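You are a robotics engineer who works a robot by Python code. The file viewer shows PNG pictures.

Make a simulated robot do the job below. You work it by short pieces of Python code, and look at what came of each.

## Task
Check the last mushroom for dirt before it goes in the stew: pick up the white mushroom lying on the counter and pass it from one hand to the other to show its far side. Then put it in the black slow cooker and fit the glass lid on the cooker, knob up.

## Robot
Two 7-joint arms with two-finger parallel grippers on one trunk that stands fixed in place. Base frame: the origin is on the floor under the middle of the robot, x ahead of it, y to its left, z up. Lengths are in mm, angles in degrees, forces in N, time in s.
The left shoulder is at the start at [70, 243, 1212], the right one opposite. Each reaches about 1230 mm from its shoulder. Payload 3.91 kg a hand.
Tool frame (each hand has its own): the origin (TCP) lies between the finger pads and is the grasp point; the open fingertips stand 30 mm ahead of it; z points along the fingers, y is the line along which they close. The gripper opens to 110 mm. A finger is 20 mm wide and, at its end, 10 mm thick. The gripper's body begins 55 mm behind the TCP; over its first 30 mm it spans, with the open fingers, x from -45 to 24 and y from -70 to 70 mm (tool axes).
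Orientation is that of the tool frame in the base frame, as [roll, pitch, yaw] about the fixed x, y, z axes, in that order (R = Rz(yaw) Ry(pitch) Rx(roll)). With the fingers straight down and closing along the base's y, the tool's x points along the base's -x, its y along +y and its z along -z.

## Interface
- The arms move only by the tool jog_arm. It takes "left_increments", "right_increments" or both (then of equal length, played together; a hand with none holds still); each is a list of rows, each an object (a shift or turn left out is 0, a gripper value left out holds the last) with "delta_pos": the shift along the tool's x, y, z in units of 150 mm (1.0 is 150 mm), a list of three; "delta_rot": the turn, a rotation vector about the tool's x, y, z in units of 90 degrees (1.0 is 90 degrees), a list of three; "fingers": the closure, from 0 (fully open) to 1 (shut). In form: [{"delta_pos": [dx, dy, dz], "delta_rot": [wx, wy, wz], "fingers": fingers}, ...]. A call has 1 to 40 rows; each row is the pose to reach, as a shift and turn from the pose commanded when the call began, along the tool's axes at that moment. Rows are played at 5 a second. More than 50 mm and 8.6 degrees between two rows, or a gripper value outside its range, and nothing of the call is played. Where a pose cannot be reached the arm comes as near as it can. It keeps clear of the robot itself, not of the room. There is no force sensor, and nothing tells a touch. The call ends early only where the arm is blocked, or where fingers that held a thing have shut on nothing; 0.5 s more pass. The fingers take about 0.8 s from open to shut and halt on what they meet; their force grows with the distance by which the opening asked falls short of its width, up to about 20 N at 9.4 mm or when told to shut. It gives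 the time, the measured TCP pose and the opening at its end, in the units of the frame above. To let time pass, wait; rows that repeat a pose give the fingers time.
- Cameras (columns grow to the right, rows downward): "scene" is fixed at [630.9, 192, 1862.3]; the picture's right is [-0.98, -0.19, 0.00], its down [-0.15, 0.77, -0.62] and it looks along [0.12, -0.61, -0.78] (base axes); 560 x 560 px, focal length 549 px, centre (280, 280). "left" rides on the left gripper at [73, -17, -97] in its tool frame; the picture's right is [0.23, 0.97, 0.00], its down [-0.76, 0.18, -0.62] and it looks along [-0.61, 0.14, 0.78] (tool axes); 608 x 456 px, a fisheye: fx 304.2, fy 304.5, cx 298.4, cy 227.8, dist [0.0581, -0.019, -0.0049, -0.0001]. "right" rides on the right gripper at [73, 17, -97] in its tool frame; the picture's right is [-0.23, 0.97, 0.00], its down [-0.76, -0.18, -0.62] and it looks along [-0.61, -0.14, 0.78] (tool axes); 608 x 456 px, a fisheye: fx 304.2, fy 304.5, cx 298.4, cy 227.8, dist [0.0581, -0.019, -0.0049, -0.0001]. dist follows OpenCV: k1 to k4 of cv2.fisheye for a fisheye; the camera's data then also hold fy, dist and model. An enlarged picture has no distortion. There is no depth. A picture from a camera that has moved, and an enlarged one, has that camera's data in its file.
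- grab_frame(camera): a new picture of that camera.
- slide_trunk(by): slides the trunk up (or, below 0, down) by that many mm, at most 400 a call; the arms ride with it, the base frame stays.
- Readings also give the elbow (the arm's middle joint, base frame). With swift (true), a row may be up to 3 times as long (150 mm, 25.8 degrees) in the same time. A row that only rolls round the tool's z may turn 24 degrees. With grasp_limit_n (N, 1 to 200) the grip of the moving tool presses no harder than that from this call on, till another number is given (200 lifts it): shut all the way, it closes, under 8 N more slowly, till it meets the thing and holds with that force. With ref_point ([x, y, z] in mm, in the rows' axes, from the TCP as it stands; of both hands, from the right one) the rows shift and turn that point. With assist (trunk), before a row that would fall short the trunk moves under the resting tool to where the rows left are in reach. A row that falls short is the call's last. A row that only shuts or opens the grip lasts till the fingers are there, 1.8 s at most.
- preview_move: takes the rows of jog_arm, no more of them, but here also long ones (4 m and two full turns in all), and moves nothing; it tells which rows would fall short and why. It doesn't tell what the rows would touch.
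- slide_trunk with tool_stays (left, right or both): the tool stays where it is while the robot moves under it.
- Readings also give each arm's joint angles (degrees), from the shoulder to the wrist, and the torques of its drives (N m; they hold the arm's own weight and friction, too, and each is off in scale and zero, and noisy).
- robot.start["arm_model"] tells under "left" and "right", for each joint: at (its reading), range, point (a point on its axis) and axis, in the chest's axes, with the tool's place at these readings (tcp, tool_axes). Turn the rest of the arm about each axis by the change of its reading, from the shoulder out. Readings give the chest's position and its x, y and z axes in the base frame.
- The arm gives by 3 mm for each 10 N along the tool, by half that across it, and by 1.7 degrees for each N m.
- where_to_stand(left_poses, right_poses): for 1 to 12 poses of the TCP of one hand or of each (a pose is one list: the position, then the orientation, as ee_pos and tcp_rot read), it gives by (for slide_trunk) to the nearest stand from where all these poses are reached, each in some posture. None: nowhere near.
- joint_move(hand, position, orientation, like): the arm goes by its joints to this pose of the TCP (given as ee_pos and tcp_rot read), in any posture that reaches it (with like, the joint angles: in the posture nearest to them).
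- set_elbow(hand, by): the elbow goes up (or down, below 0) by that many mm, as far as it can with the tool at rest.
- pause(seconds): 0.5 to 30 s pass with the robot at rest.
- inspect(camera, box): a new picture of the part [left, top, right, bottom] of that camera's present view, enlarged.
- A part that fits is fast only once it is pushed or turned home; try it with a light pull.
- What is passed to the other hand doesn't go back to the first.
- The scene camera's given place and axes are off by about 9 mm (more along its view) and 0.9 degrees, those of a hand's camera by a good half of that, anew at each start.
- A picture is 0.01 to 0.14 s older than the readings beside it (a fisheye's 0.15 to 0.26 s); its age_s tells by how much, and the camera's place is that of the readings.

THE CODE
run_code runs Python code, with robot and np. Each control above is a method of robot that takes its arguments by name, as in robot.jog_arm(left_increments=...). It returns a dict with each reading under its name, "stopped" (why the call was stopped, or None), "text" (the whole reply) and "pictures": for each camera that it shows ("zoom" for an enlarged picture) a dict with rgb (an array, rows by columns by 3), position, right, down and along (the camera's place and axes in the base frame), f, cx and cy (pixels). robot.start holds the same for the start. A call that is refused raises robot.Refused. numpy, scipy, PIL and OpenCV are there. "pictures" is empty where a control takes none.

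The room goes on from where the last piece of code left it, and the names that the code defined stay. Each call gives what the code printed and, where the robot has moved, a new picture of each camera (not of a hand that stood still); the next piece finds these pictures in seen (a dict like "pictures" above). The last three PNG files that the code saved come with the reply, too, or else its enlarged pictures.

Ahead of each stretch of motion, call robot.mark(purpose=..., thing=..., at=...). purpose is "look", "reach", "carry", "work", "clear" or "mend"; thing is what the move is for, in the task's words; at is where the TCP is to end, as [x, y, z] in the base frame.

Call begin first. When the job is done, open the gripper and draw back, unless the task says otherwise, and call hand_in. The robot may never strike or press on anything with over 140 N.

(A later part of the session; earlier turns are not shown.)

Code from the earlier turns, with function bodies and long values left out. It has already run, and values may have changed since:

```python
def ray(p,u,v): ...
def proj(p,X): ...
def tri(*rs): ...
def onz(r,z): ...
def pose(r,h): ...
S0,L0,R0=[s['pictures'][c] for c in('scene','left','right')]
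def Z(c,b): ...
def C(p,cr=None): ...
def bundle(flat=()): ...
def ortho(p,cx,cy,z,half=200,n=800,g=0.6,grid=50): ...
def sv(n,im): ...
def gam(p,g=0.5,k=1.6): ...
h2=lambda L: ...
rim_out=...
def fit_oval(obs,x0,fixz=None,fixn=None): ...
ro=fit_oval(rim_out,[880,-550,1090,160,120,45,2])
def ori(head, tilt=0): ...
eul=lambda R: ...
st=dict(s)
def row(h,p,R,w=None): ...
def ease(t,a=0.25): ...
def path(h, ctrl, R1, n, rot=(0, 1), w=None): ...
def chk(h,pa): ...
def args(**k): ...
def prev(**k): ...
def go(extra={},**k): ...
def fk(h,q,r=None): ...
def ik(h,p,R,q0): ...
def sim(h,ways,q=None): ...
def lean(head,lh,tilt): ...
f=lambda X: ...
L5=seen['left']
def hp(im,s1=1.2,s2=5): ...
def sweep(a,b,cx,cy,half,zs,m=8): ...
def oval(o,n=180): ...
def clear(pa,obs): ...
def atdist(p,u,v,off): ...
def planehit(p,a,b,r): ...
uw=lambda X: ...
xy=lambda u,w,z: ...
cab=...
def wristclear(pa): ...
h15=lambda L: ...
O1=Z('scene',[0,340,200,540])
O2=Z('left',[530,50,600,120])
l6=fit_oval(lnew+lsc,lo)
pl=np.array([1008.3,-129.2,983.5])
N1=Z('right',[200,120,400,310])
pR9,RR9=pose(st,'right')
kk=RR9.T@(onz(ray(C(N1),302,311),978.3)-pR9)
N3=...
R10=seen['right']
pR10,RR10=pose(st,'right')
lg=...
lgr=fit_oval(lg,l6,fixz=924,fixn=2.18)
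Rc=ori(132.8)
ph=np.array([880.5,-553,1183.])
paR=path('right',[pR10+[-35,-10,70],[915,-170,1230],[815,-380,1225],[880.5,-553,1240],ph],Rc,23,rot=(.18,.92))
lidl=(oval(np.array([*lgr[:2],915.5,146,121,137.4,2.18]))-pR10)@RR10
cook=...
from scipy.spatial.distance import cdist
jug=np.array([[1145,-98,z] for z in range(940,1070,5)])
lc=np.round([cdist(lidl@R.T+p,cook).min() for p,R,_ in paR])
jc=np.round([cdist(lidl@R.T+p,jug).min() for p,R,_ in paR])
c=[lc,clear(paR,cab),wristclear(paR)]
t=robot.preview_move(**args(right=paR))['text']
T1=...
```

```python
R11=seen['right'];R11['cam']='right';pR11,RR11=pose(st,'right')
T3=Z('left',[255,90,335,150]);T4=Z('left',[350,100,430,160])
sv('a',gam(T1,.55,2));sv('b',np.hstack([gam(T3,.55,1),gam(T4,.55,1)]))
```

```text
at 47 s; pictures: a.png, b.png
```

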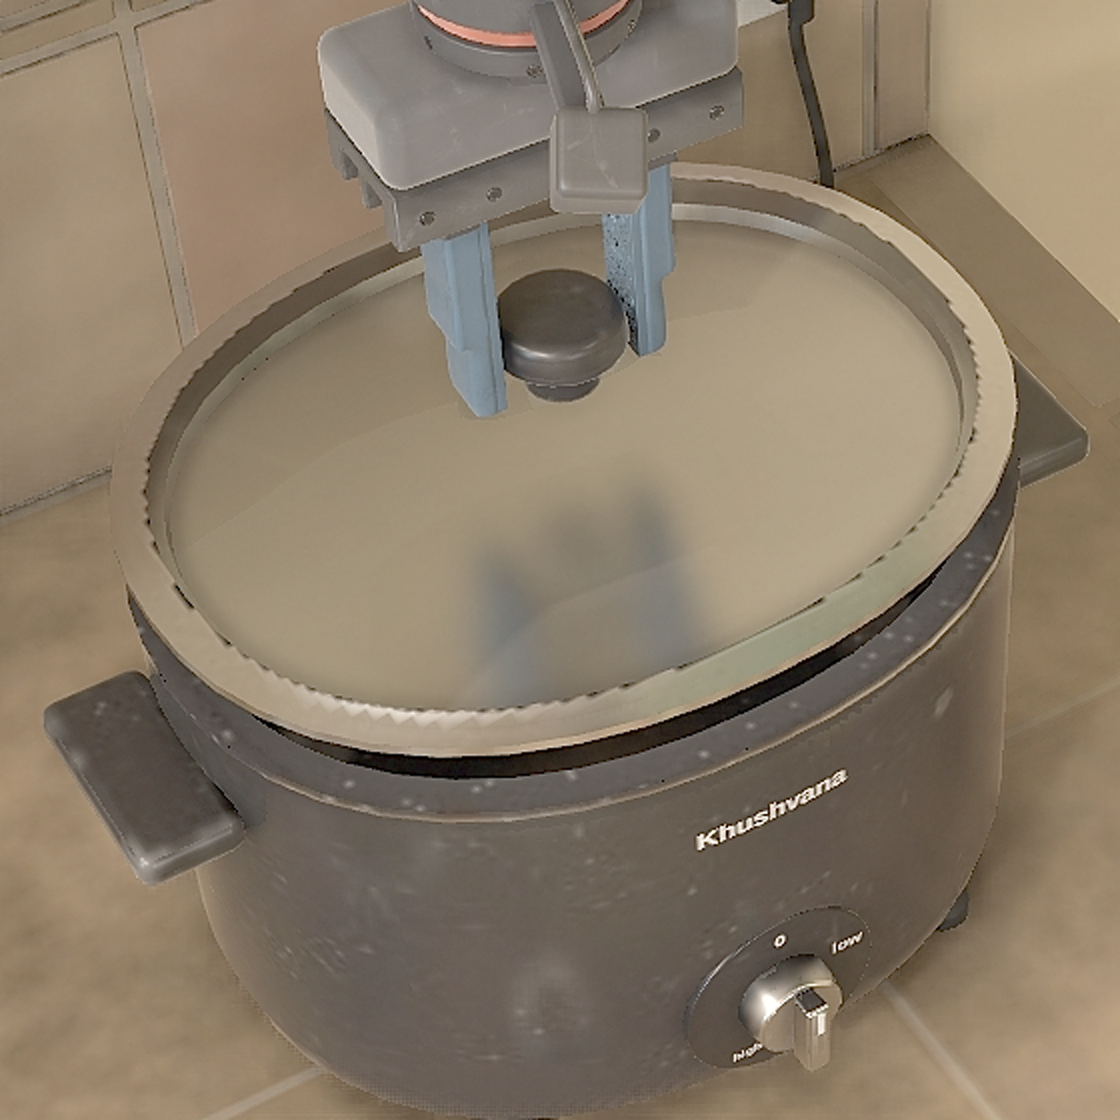

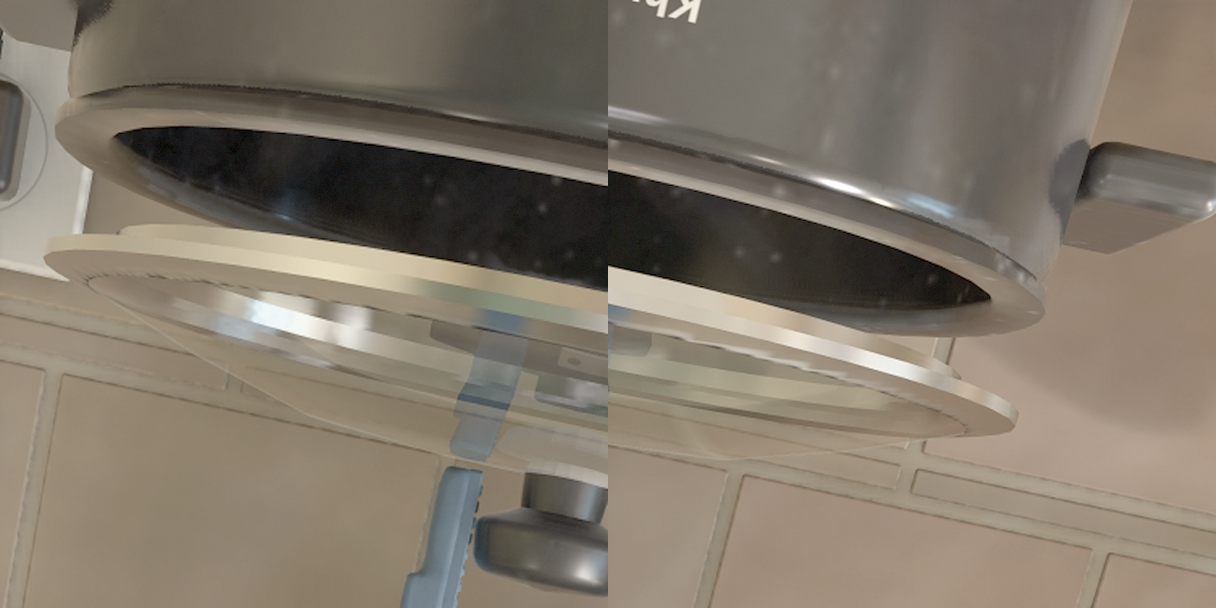

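```python
def onw(p,u,v,w=1013):
    o,d=ray(C(p),u,v);n=np.array([1,-1,0])/2**.5;return uw(o+d*(w-o@n)/(d@n))
E={'rim out':(onw(T3,54,126),onw(T4,437,306)),'rim in':(onw(T3,112,137),onw(T4,386,300)),'lid out':(onw(T3,44,258),onw(T4,409,423)),'skirt':(onw(T3,119,233),onw(T4,352,378))}
for k,(a,b) in E.items():print(k,a,b,(a+b)/2,(b-a)[0]/2)
zr=(E['rim out'][0][2]+E['rim out'][1][2])/2;zl=(E['lid out'][0][2]+E['lid out'][1][2])/2
lh=[(T1,h2([(109,500),(116,450),(145,395),(195,338),(280,280),(370,230),(690,162),(780,173),(870,205),(940,255),(995,325),(1018,400),(1005,470),(965,535),(900,598),(800,660),(700,705),(600,737),(470,757),(370,748),(280,725),(190,668),(130,590)]))]
a=fit_oval(lh,ro,fixz=zl-1,fixn=2.19);b=fit_oval(rim_out[:1]+[(T1,h2([(1005,540),(975,590),(900,665),(800,725),(680,779),(560,810),(450,820),(340,802)]))],ro,fixz=zr,fixn=2.19)
print(zr,zl,b[:2]-a[:2],uw([*(b[:2]-a[:2]),0]),b[5]-a[5])
```

```text
rim out [  79.207 1013.    1089.082] [ 379.281 1013.    1088.054] [ 229.244 1013.    1088.568] 150.03690694772743
rim in [  94.791 1013.    1088.827] [ 364.992 1013.    1089.249] [ 229.892 1013.    1089.038] 135.1003034156413
lid out [  82.226 1013.    1121.608] [ 380.909 1013.    1120.318] [ 231.567 1013.    1120.963] 149.3414907442364
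skirt [ 100.878 1013.    1111.638] [ 361.737 1013.    1111.548] [ 231.308 1013.    1111.593] 130.42911902800074
[ 880.85 -555.84 1089.87  146.52  120.87   47.03    2.25] rms 0.47 max 1.5
[ 881.03 -558.29 1116.52  147.49  121.52   46.28    2.25] rms 0.54 max 1.0
1088.5679599691653 1120.9629773143042 [ 0.18  -2.443] [-1.6    1.855  0.   ] -0.7492997476481023
at 47 s; pictures: none, as the robot has not moved
```

```python
ps=pR11+xy(-1.7,1.0,-31.5);Rs=ori(132.3)
paR=path('right',[pR11+xy(-1.7,1.0,-10),ps],Rs,6,rot=(0,.6))
robot.mark(purpose='carry',thing='glass lid',at=ps.tolist())
r=go(right=paR)
T5=Z('scene',[145,140,325,320]);T6=Z('left',[255,90,335,150]);T7=Z('left',[350,100,430,160])
sv('a',gam(T5,.55,1.5));sv('b',np.hstack([gam(T6,.55,1),gam(T7,.55,1)]))
```

```text
time: 48.5
left_ee_pos: [537.3, -226.2, 1213.7]
left_tcp_rot: [179.3, 66.2, 124.2]
left_width: 84.6
left_joint angles: [89.5, 19.2, -77.8, 132.6, -141.4, 66.2, -112.9]
left_joint torques: [38.47, -1.96, 25.1, 0.5, -0.8, -0.54, -0.2]
left_elbow: [591.9, 383.6, 1209.7]
right_ee_pos: [879.4, -554.5, 1154.6]
right_tcp_rot: [180.0, 0.3, 132.4]
right_width: 43.7
right_joint angles: [108.3, 56.5, -102.3, 75.8, 98.4, -94.9, 66.3]
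right_joint torques: [33.37, -6.4, 13.41, -0.38, -0.26, -0.68, 0.56]
right_elbow: [385.5, -675.3, 1300.5]
right joints allow a turn about the tool's z of: [100.0, -230.0]
trunk travel left (down, up): [-652.0, 288.0]
chest position: [10.2, -5.5, 1207.7]
chest axes: [[1.0, 0.0, -0.009], [0.0, 1.0, 0.0033], [0.009, -0.0033, 1.0]]
at 49 s; pictures: scene, right, a.png, b.png
```

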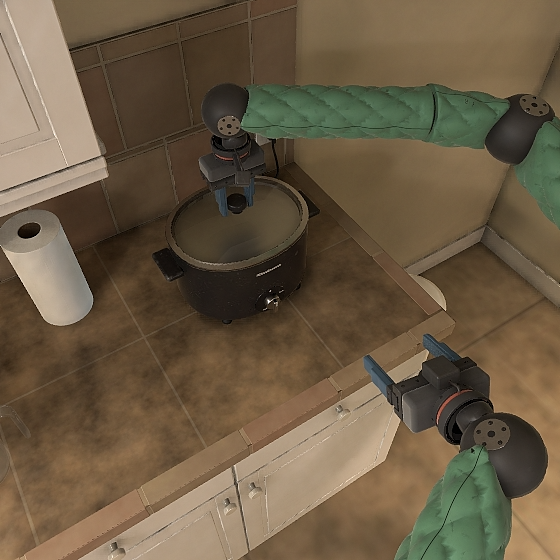

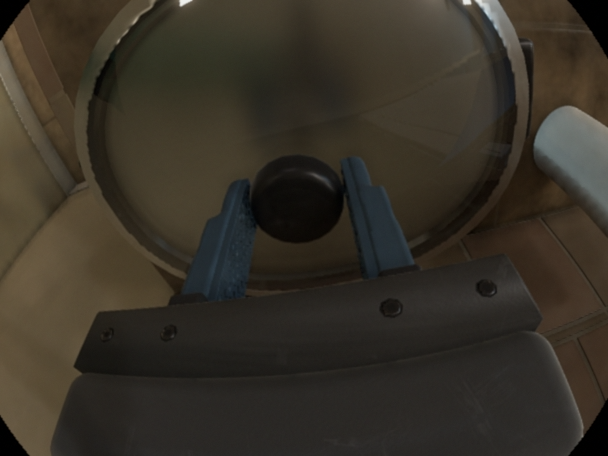

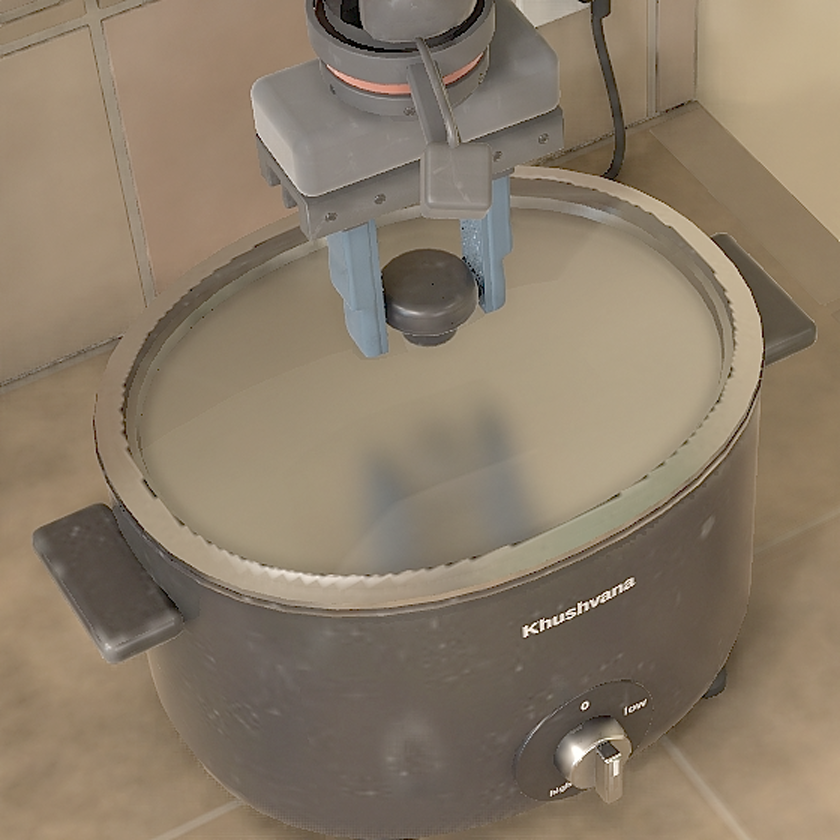

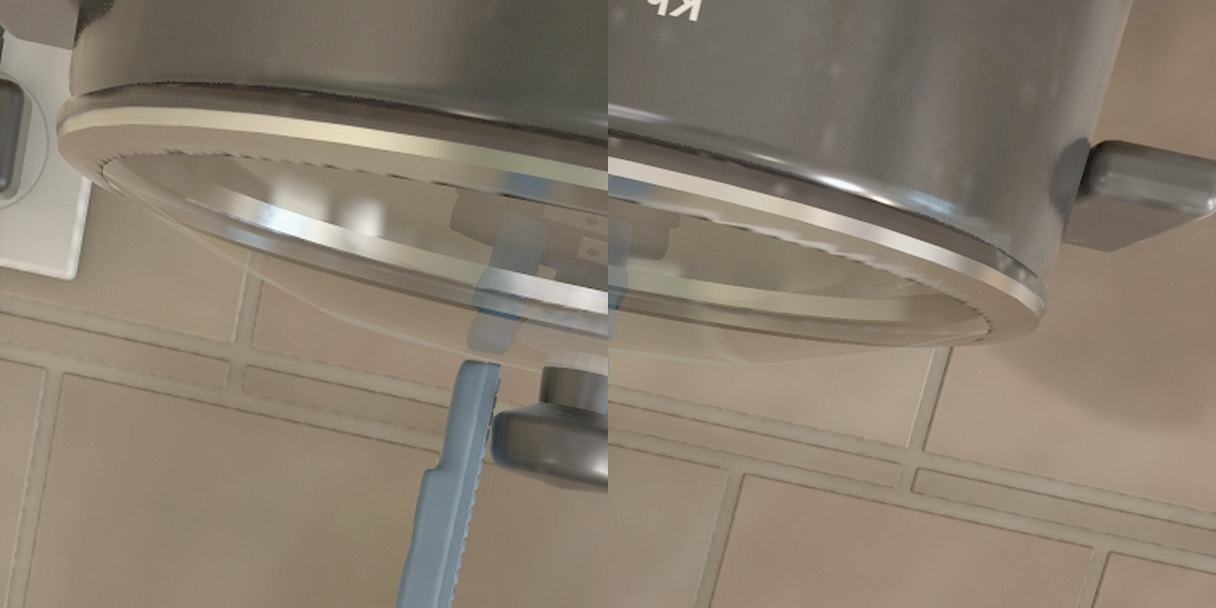

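```python
p0,R0_=pose(st,'right');pe=np.array([760,-545,1290.])
paR=[(p0,R0_,90)]+path('right',[p0+[0,0,105],pe],R0_,8,w=90);chk('right',paR);print(clear(paR,cab))
t=robot.preview_move(**args(right=paR))['text'];print(t)
if 'every row' in t:
    robot.mark(purpose='clear',thing='glass lid',at=pe.tolist())
    r=go(right=paR)
    T8=Z('scene',[145,150,325,330]);T9=Z('left',[245,0,445,170])
    Sf=robot.grab_frame(camera='scene')['pictures']['scene']
    sv('a',gam(T8,.6,1.3));sv('b',gam(T9,.6,1.3));sv('c',np.hstack([gam(S0,.7,1),gam(Sf,.7,1)]))
```

```text
right max step 32.9 0.0
[144. 144. 146. 153. 166. 184. 204. 220. 225.]
every row is in reach
time: 52.1
left_ee_pos: [537.4, -226.2, 1214.5]
left_tcp_rot: [179.4, 66.2, 124.3]
left_width: 84.6
left_joint angles: [89.5, 19.3, -77.8, 132.5, -141.4, 66.0, -113.0]
left_joint torques: [38.66, -1.12, 25.65, 0.47, -0.8, -0.51, -0.18]
left_elbow: [593.6, 388.6, 1210.2]
right_ee_pos: [760.2, -543.4, 1286.7]
right_tcp_rot: [-180.0, 0.1, 132.4]
right_width: 89.8
right_joint angles: [119.3, 64.5, -99.4, 89.8, 102.2, -106.7, 73.6]
right_joint torques: [29.64, -12.21, 16.42, -0.69, -0.52, -0.28, 0.53]
right_elbow: [301.9, -715.1, 1337.0]
right joints allow a turn about the tool's z of: [100.0, -240.0]
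trunk travel left (down, up): [-652.0, 288.0]
chest position: [10.5, -4.5, 1206.8]
chest axes: [[1.0, -0.0001, -0.009], [0.0001, 1.0, 0.0038], [0.009, -0.0038, 1.0]]
at 52 s; pictures: scene, right, a.png, b.png, c.png
```

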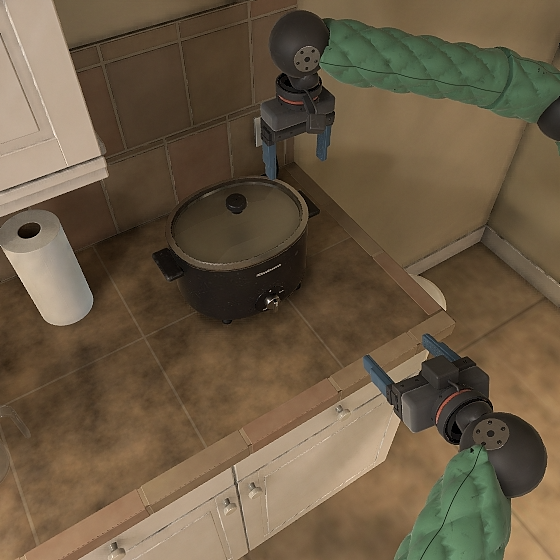

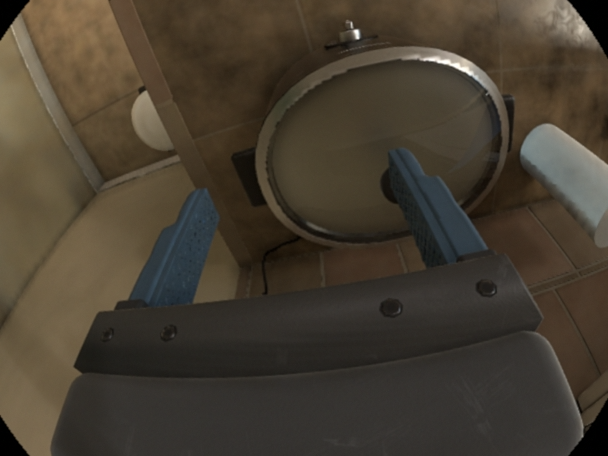

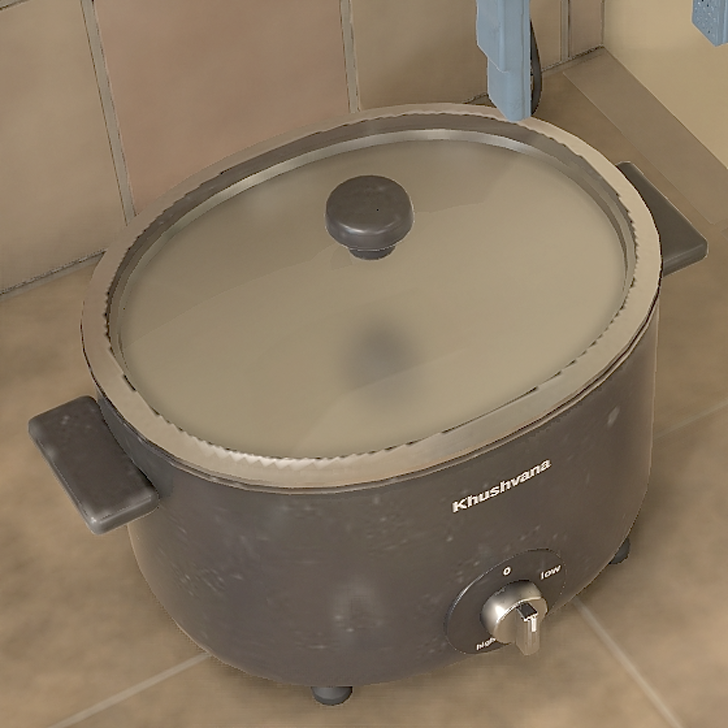

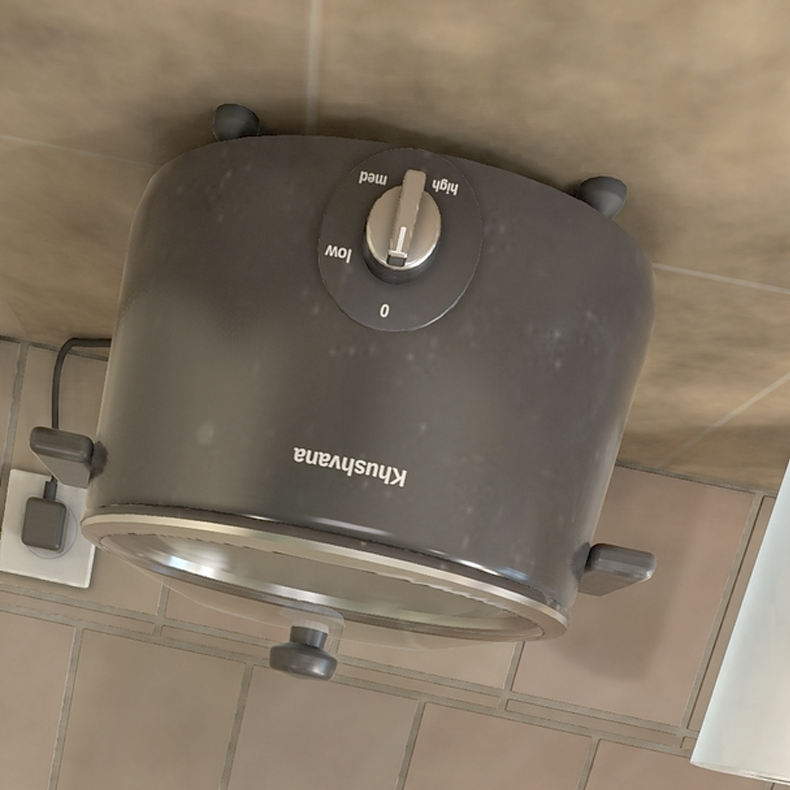

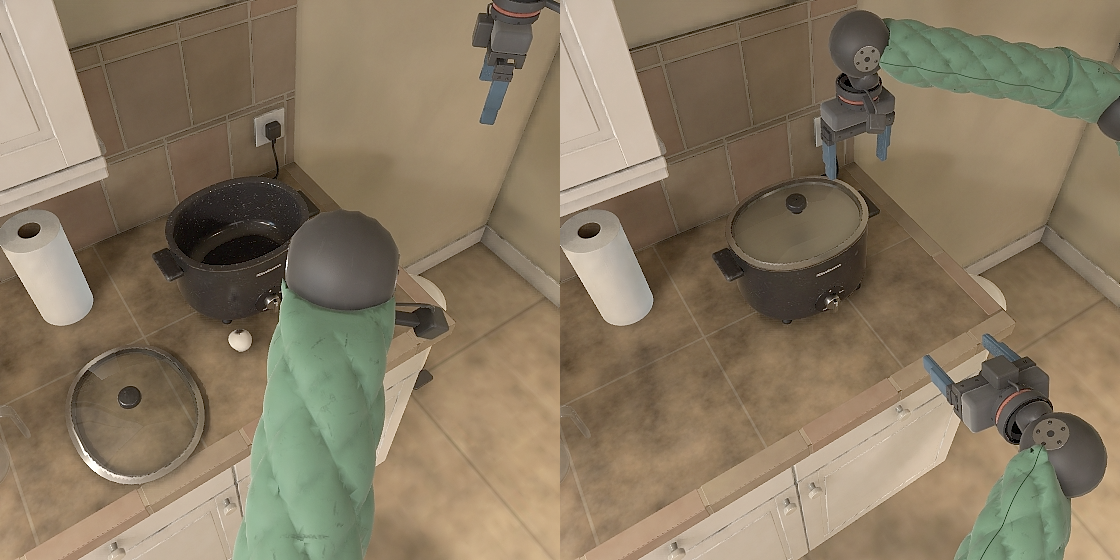

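Request:
hand_in()

```text
Handed in.
```

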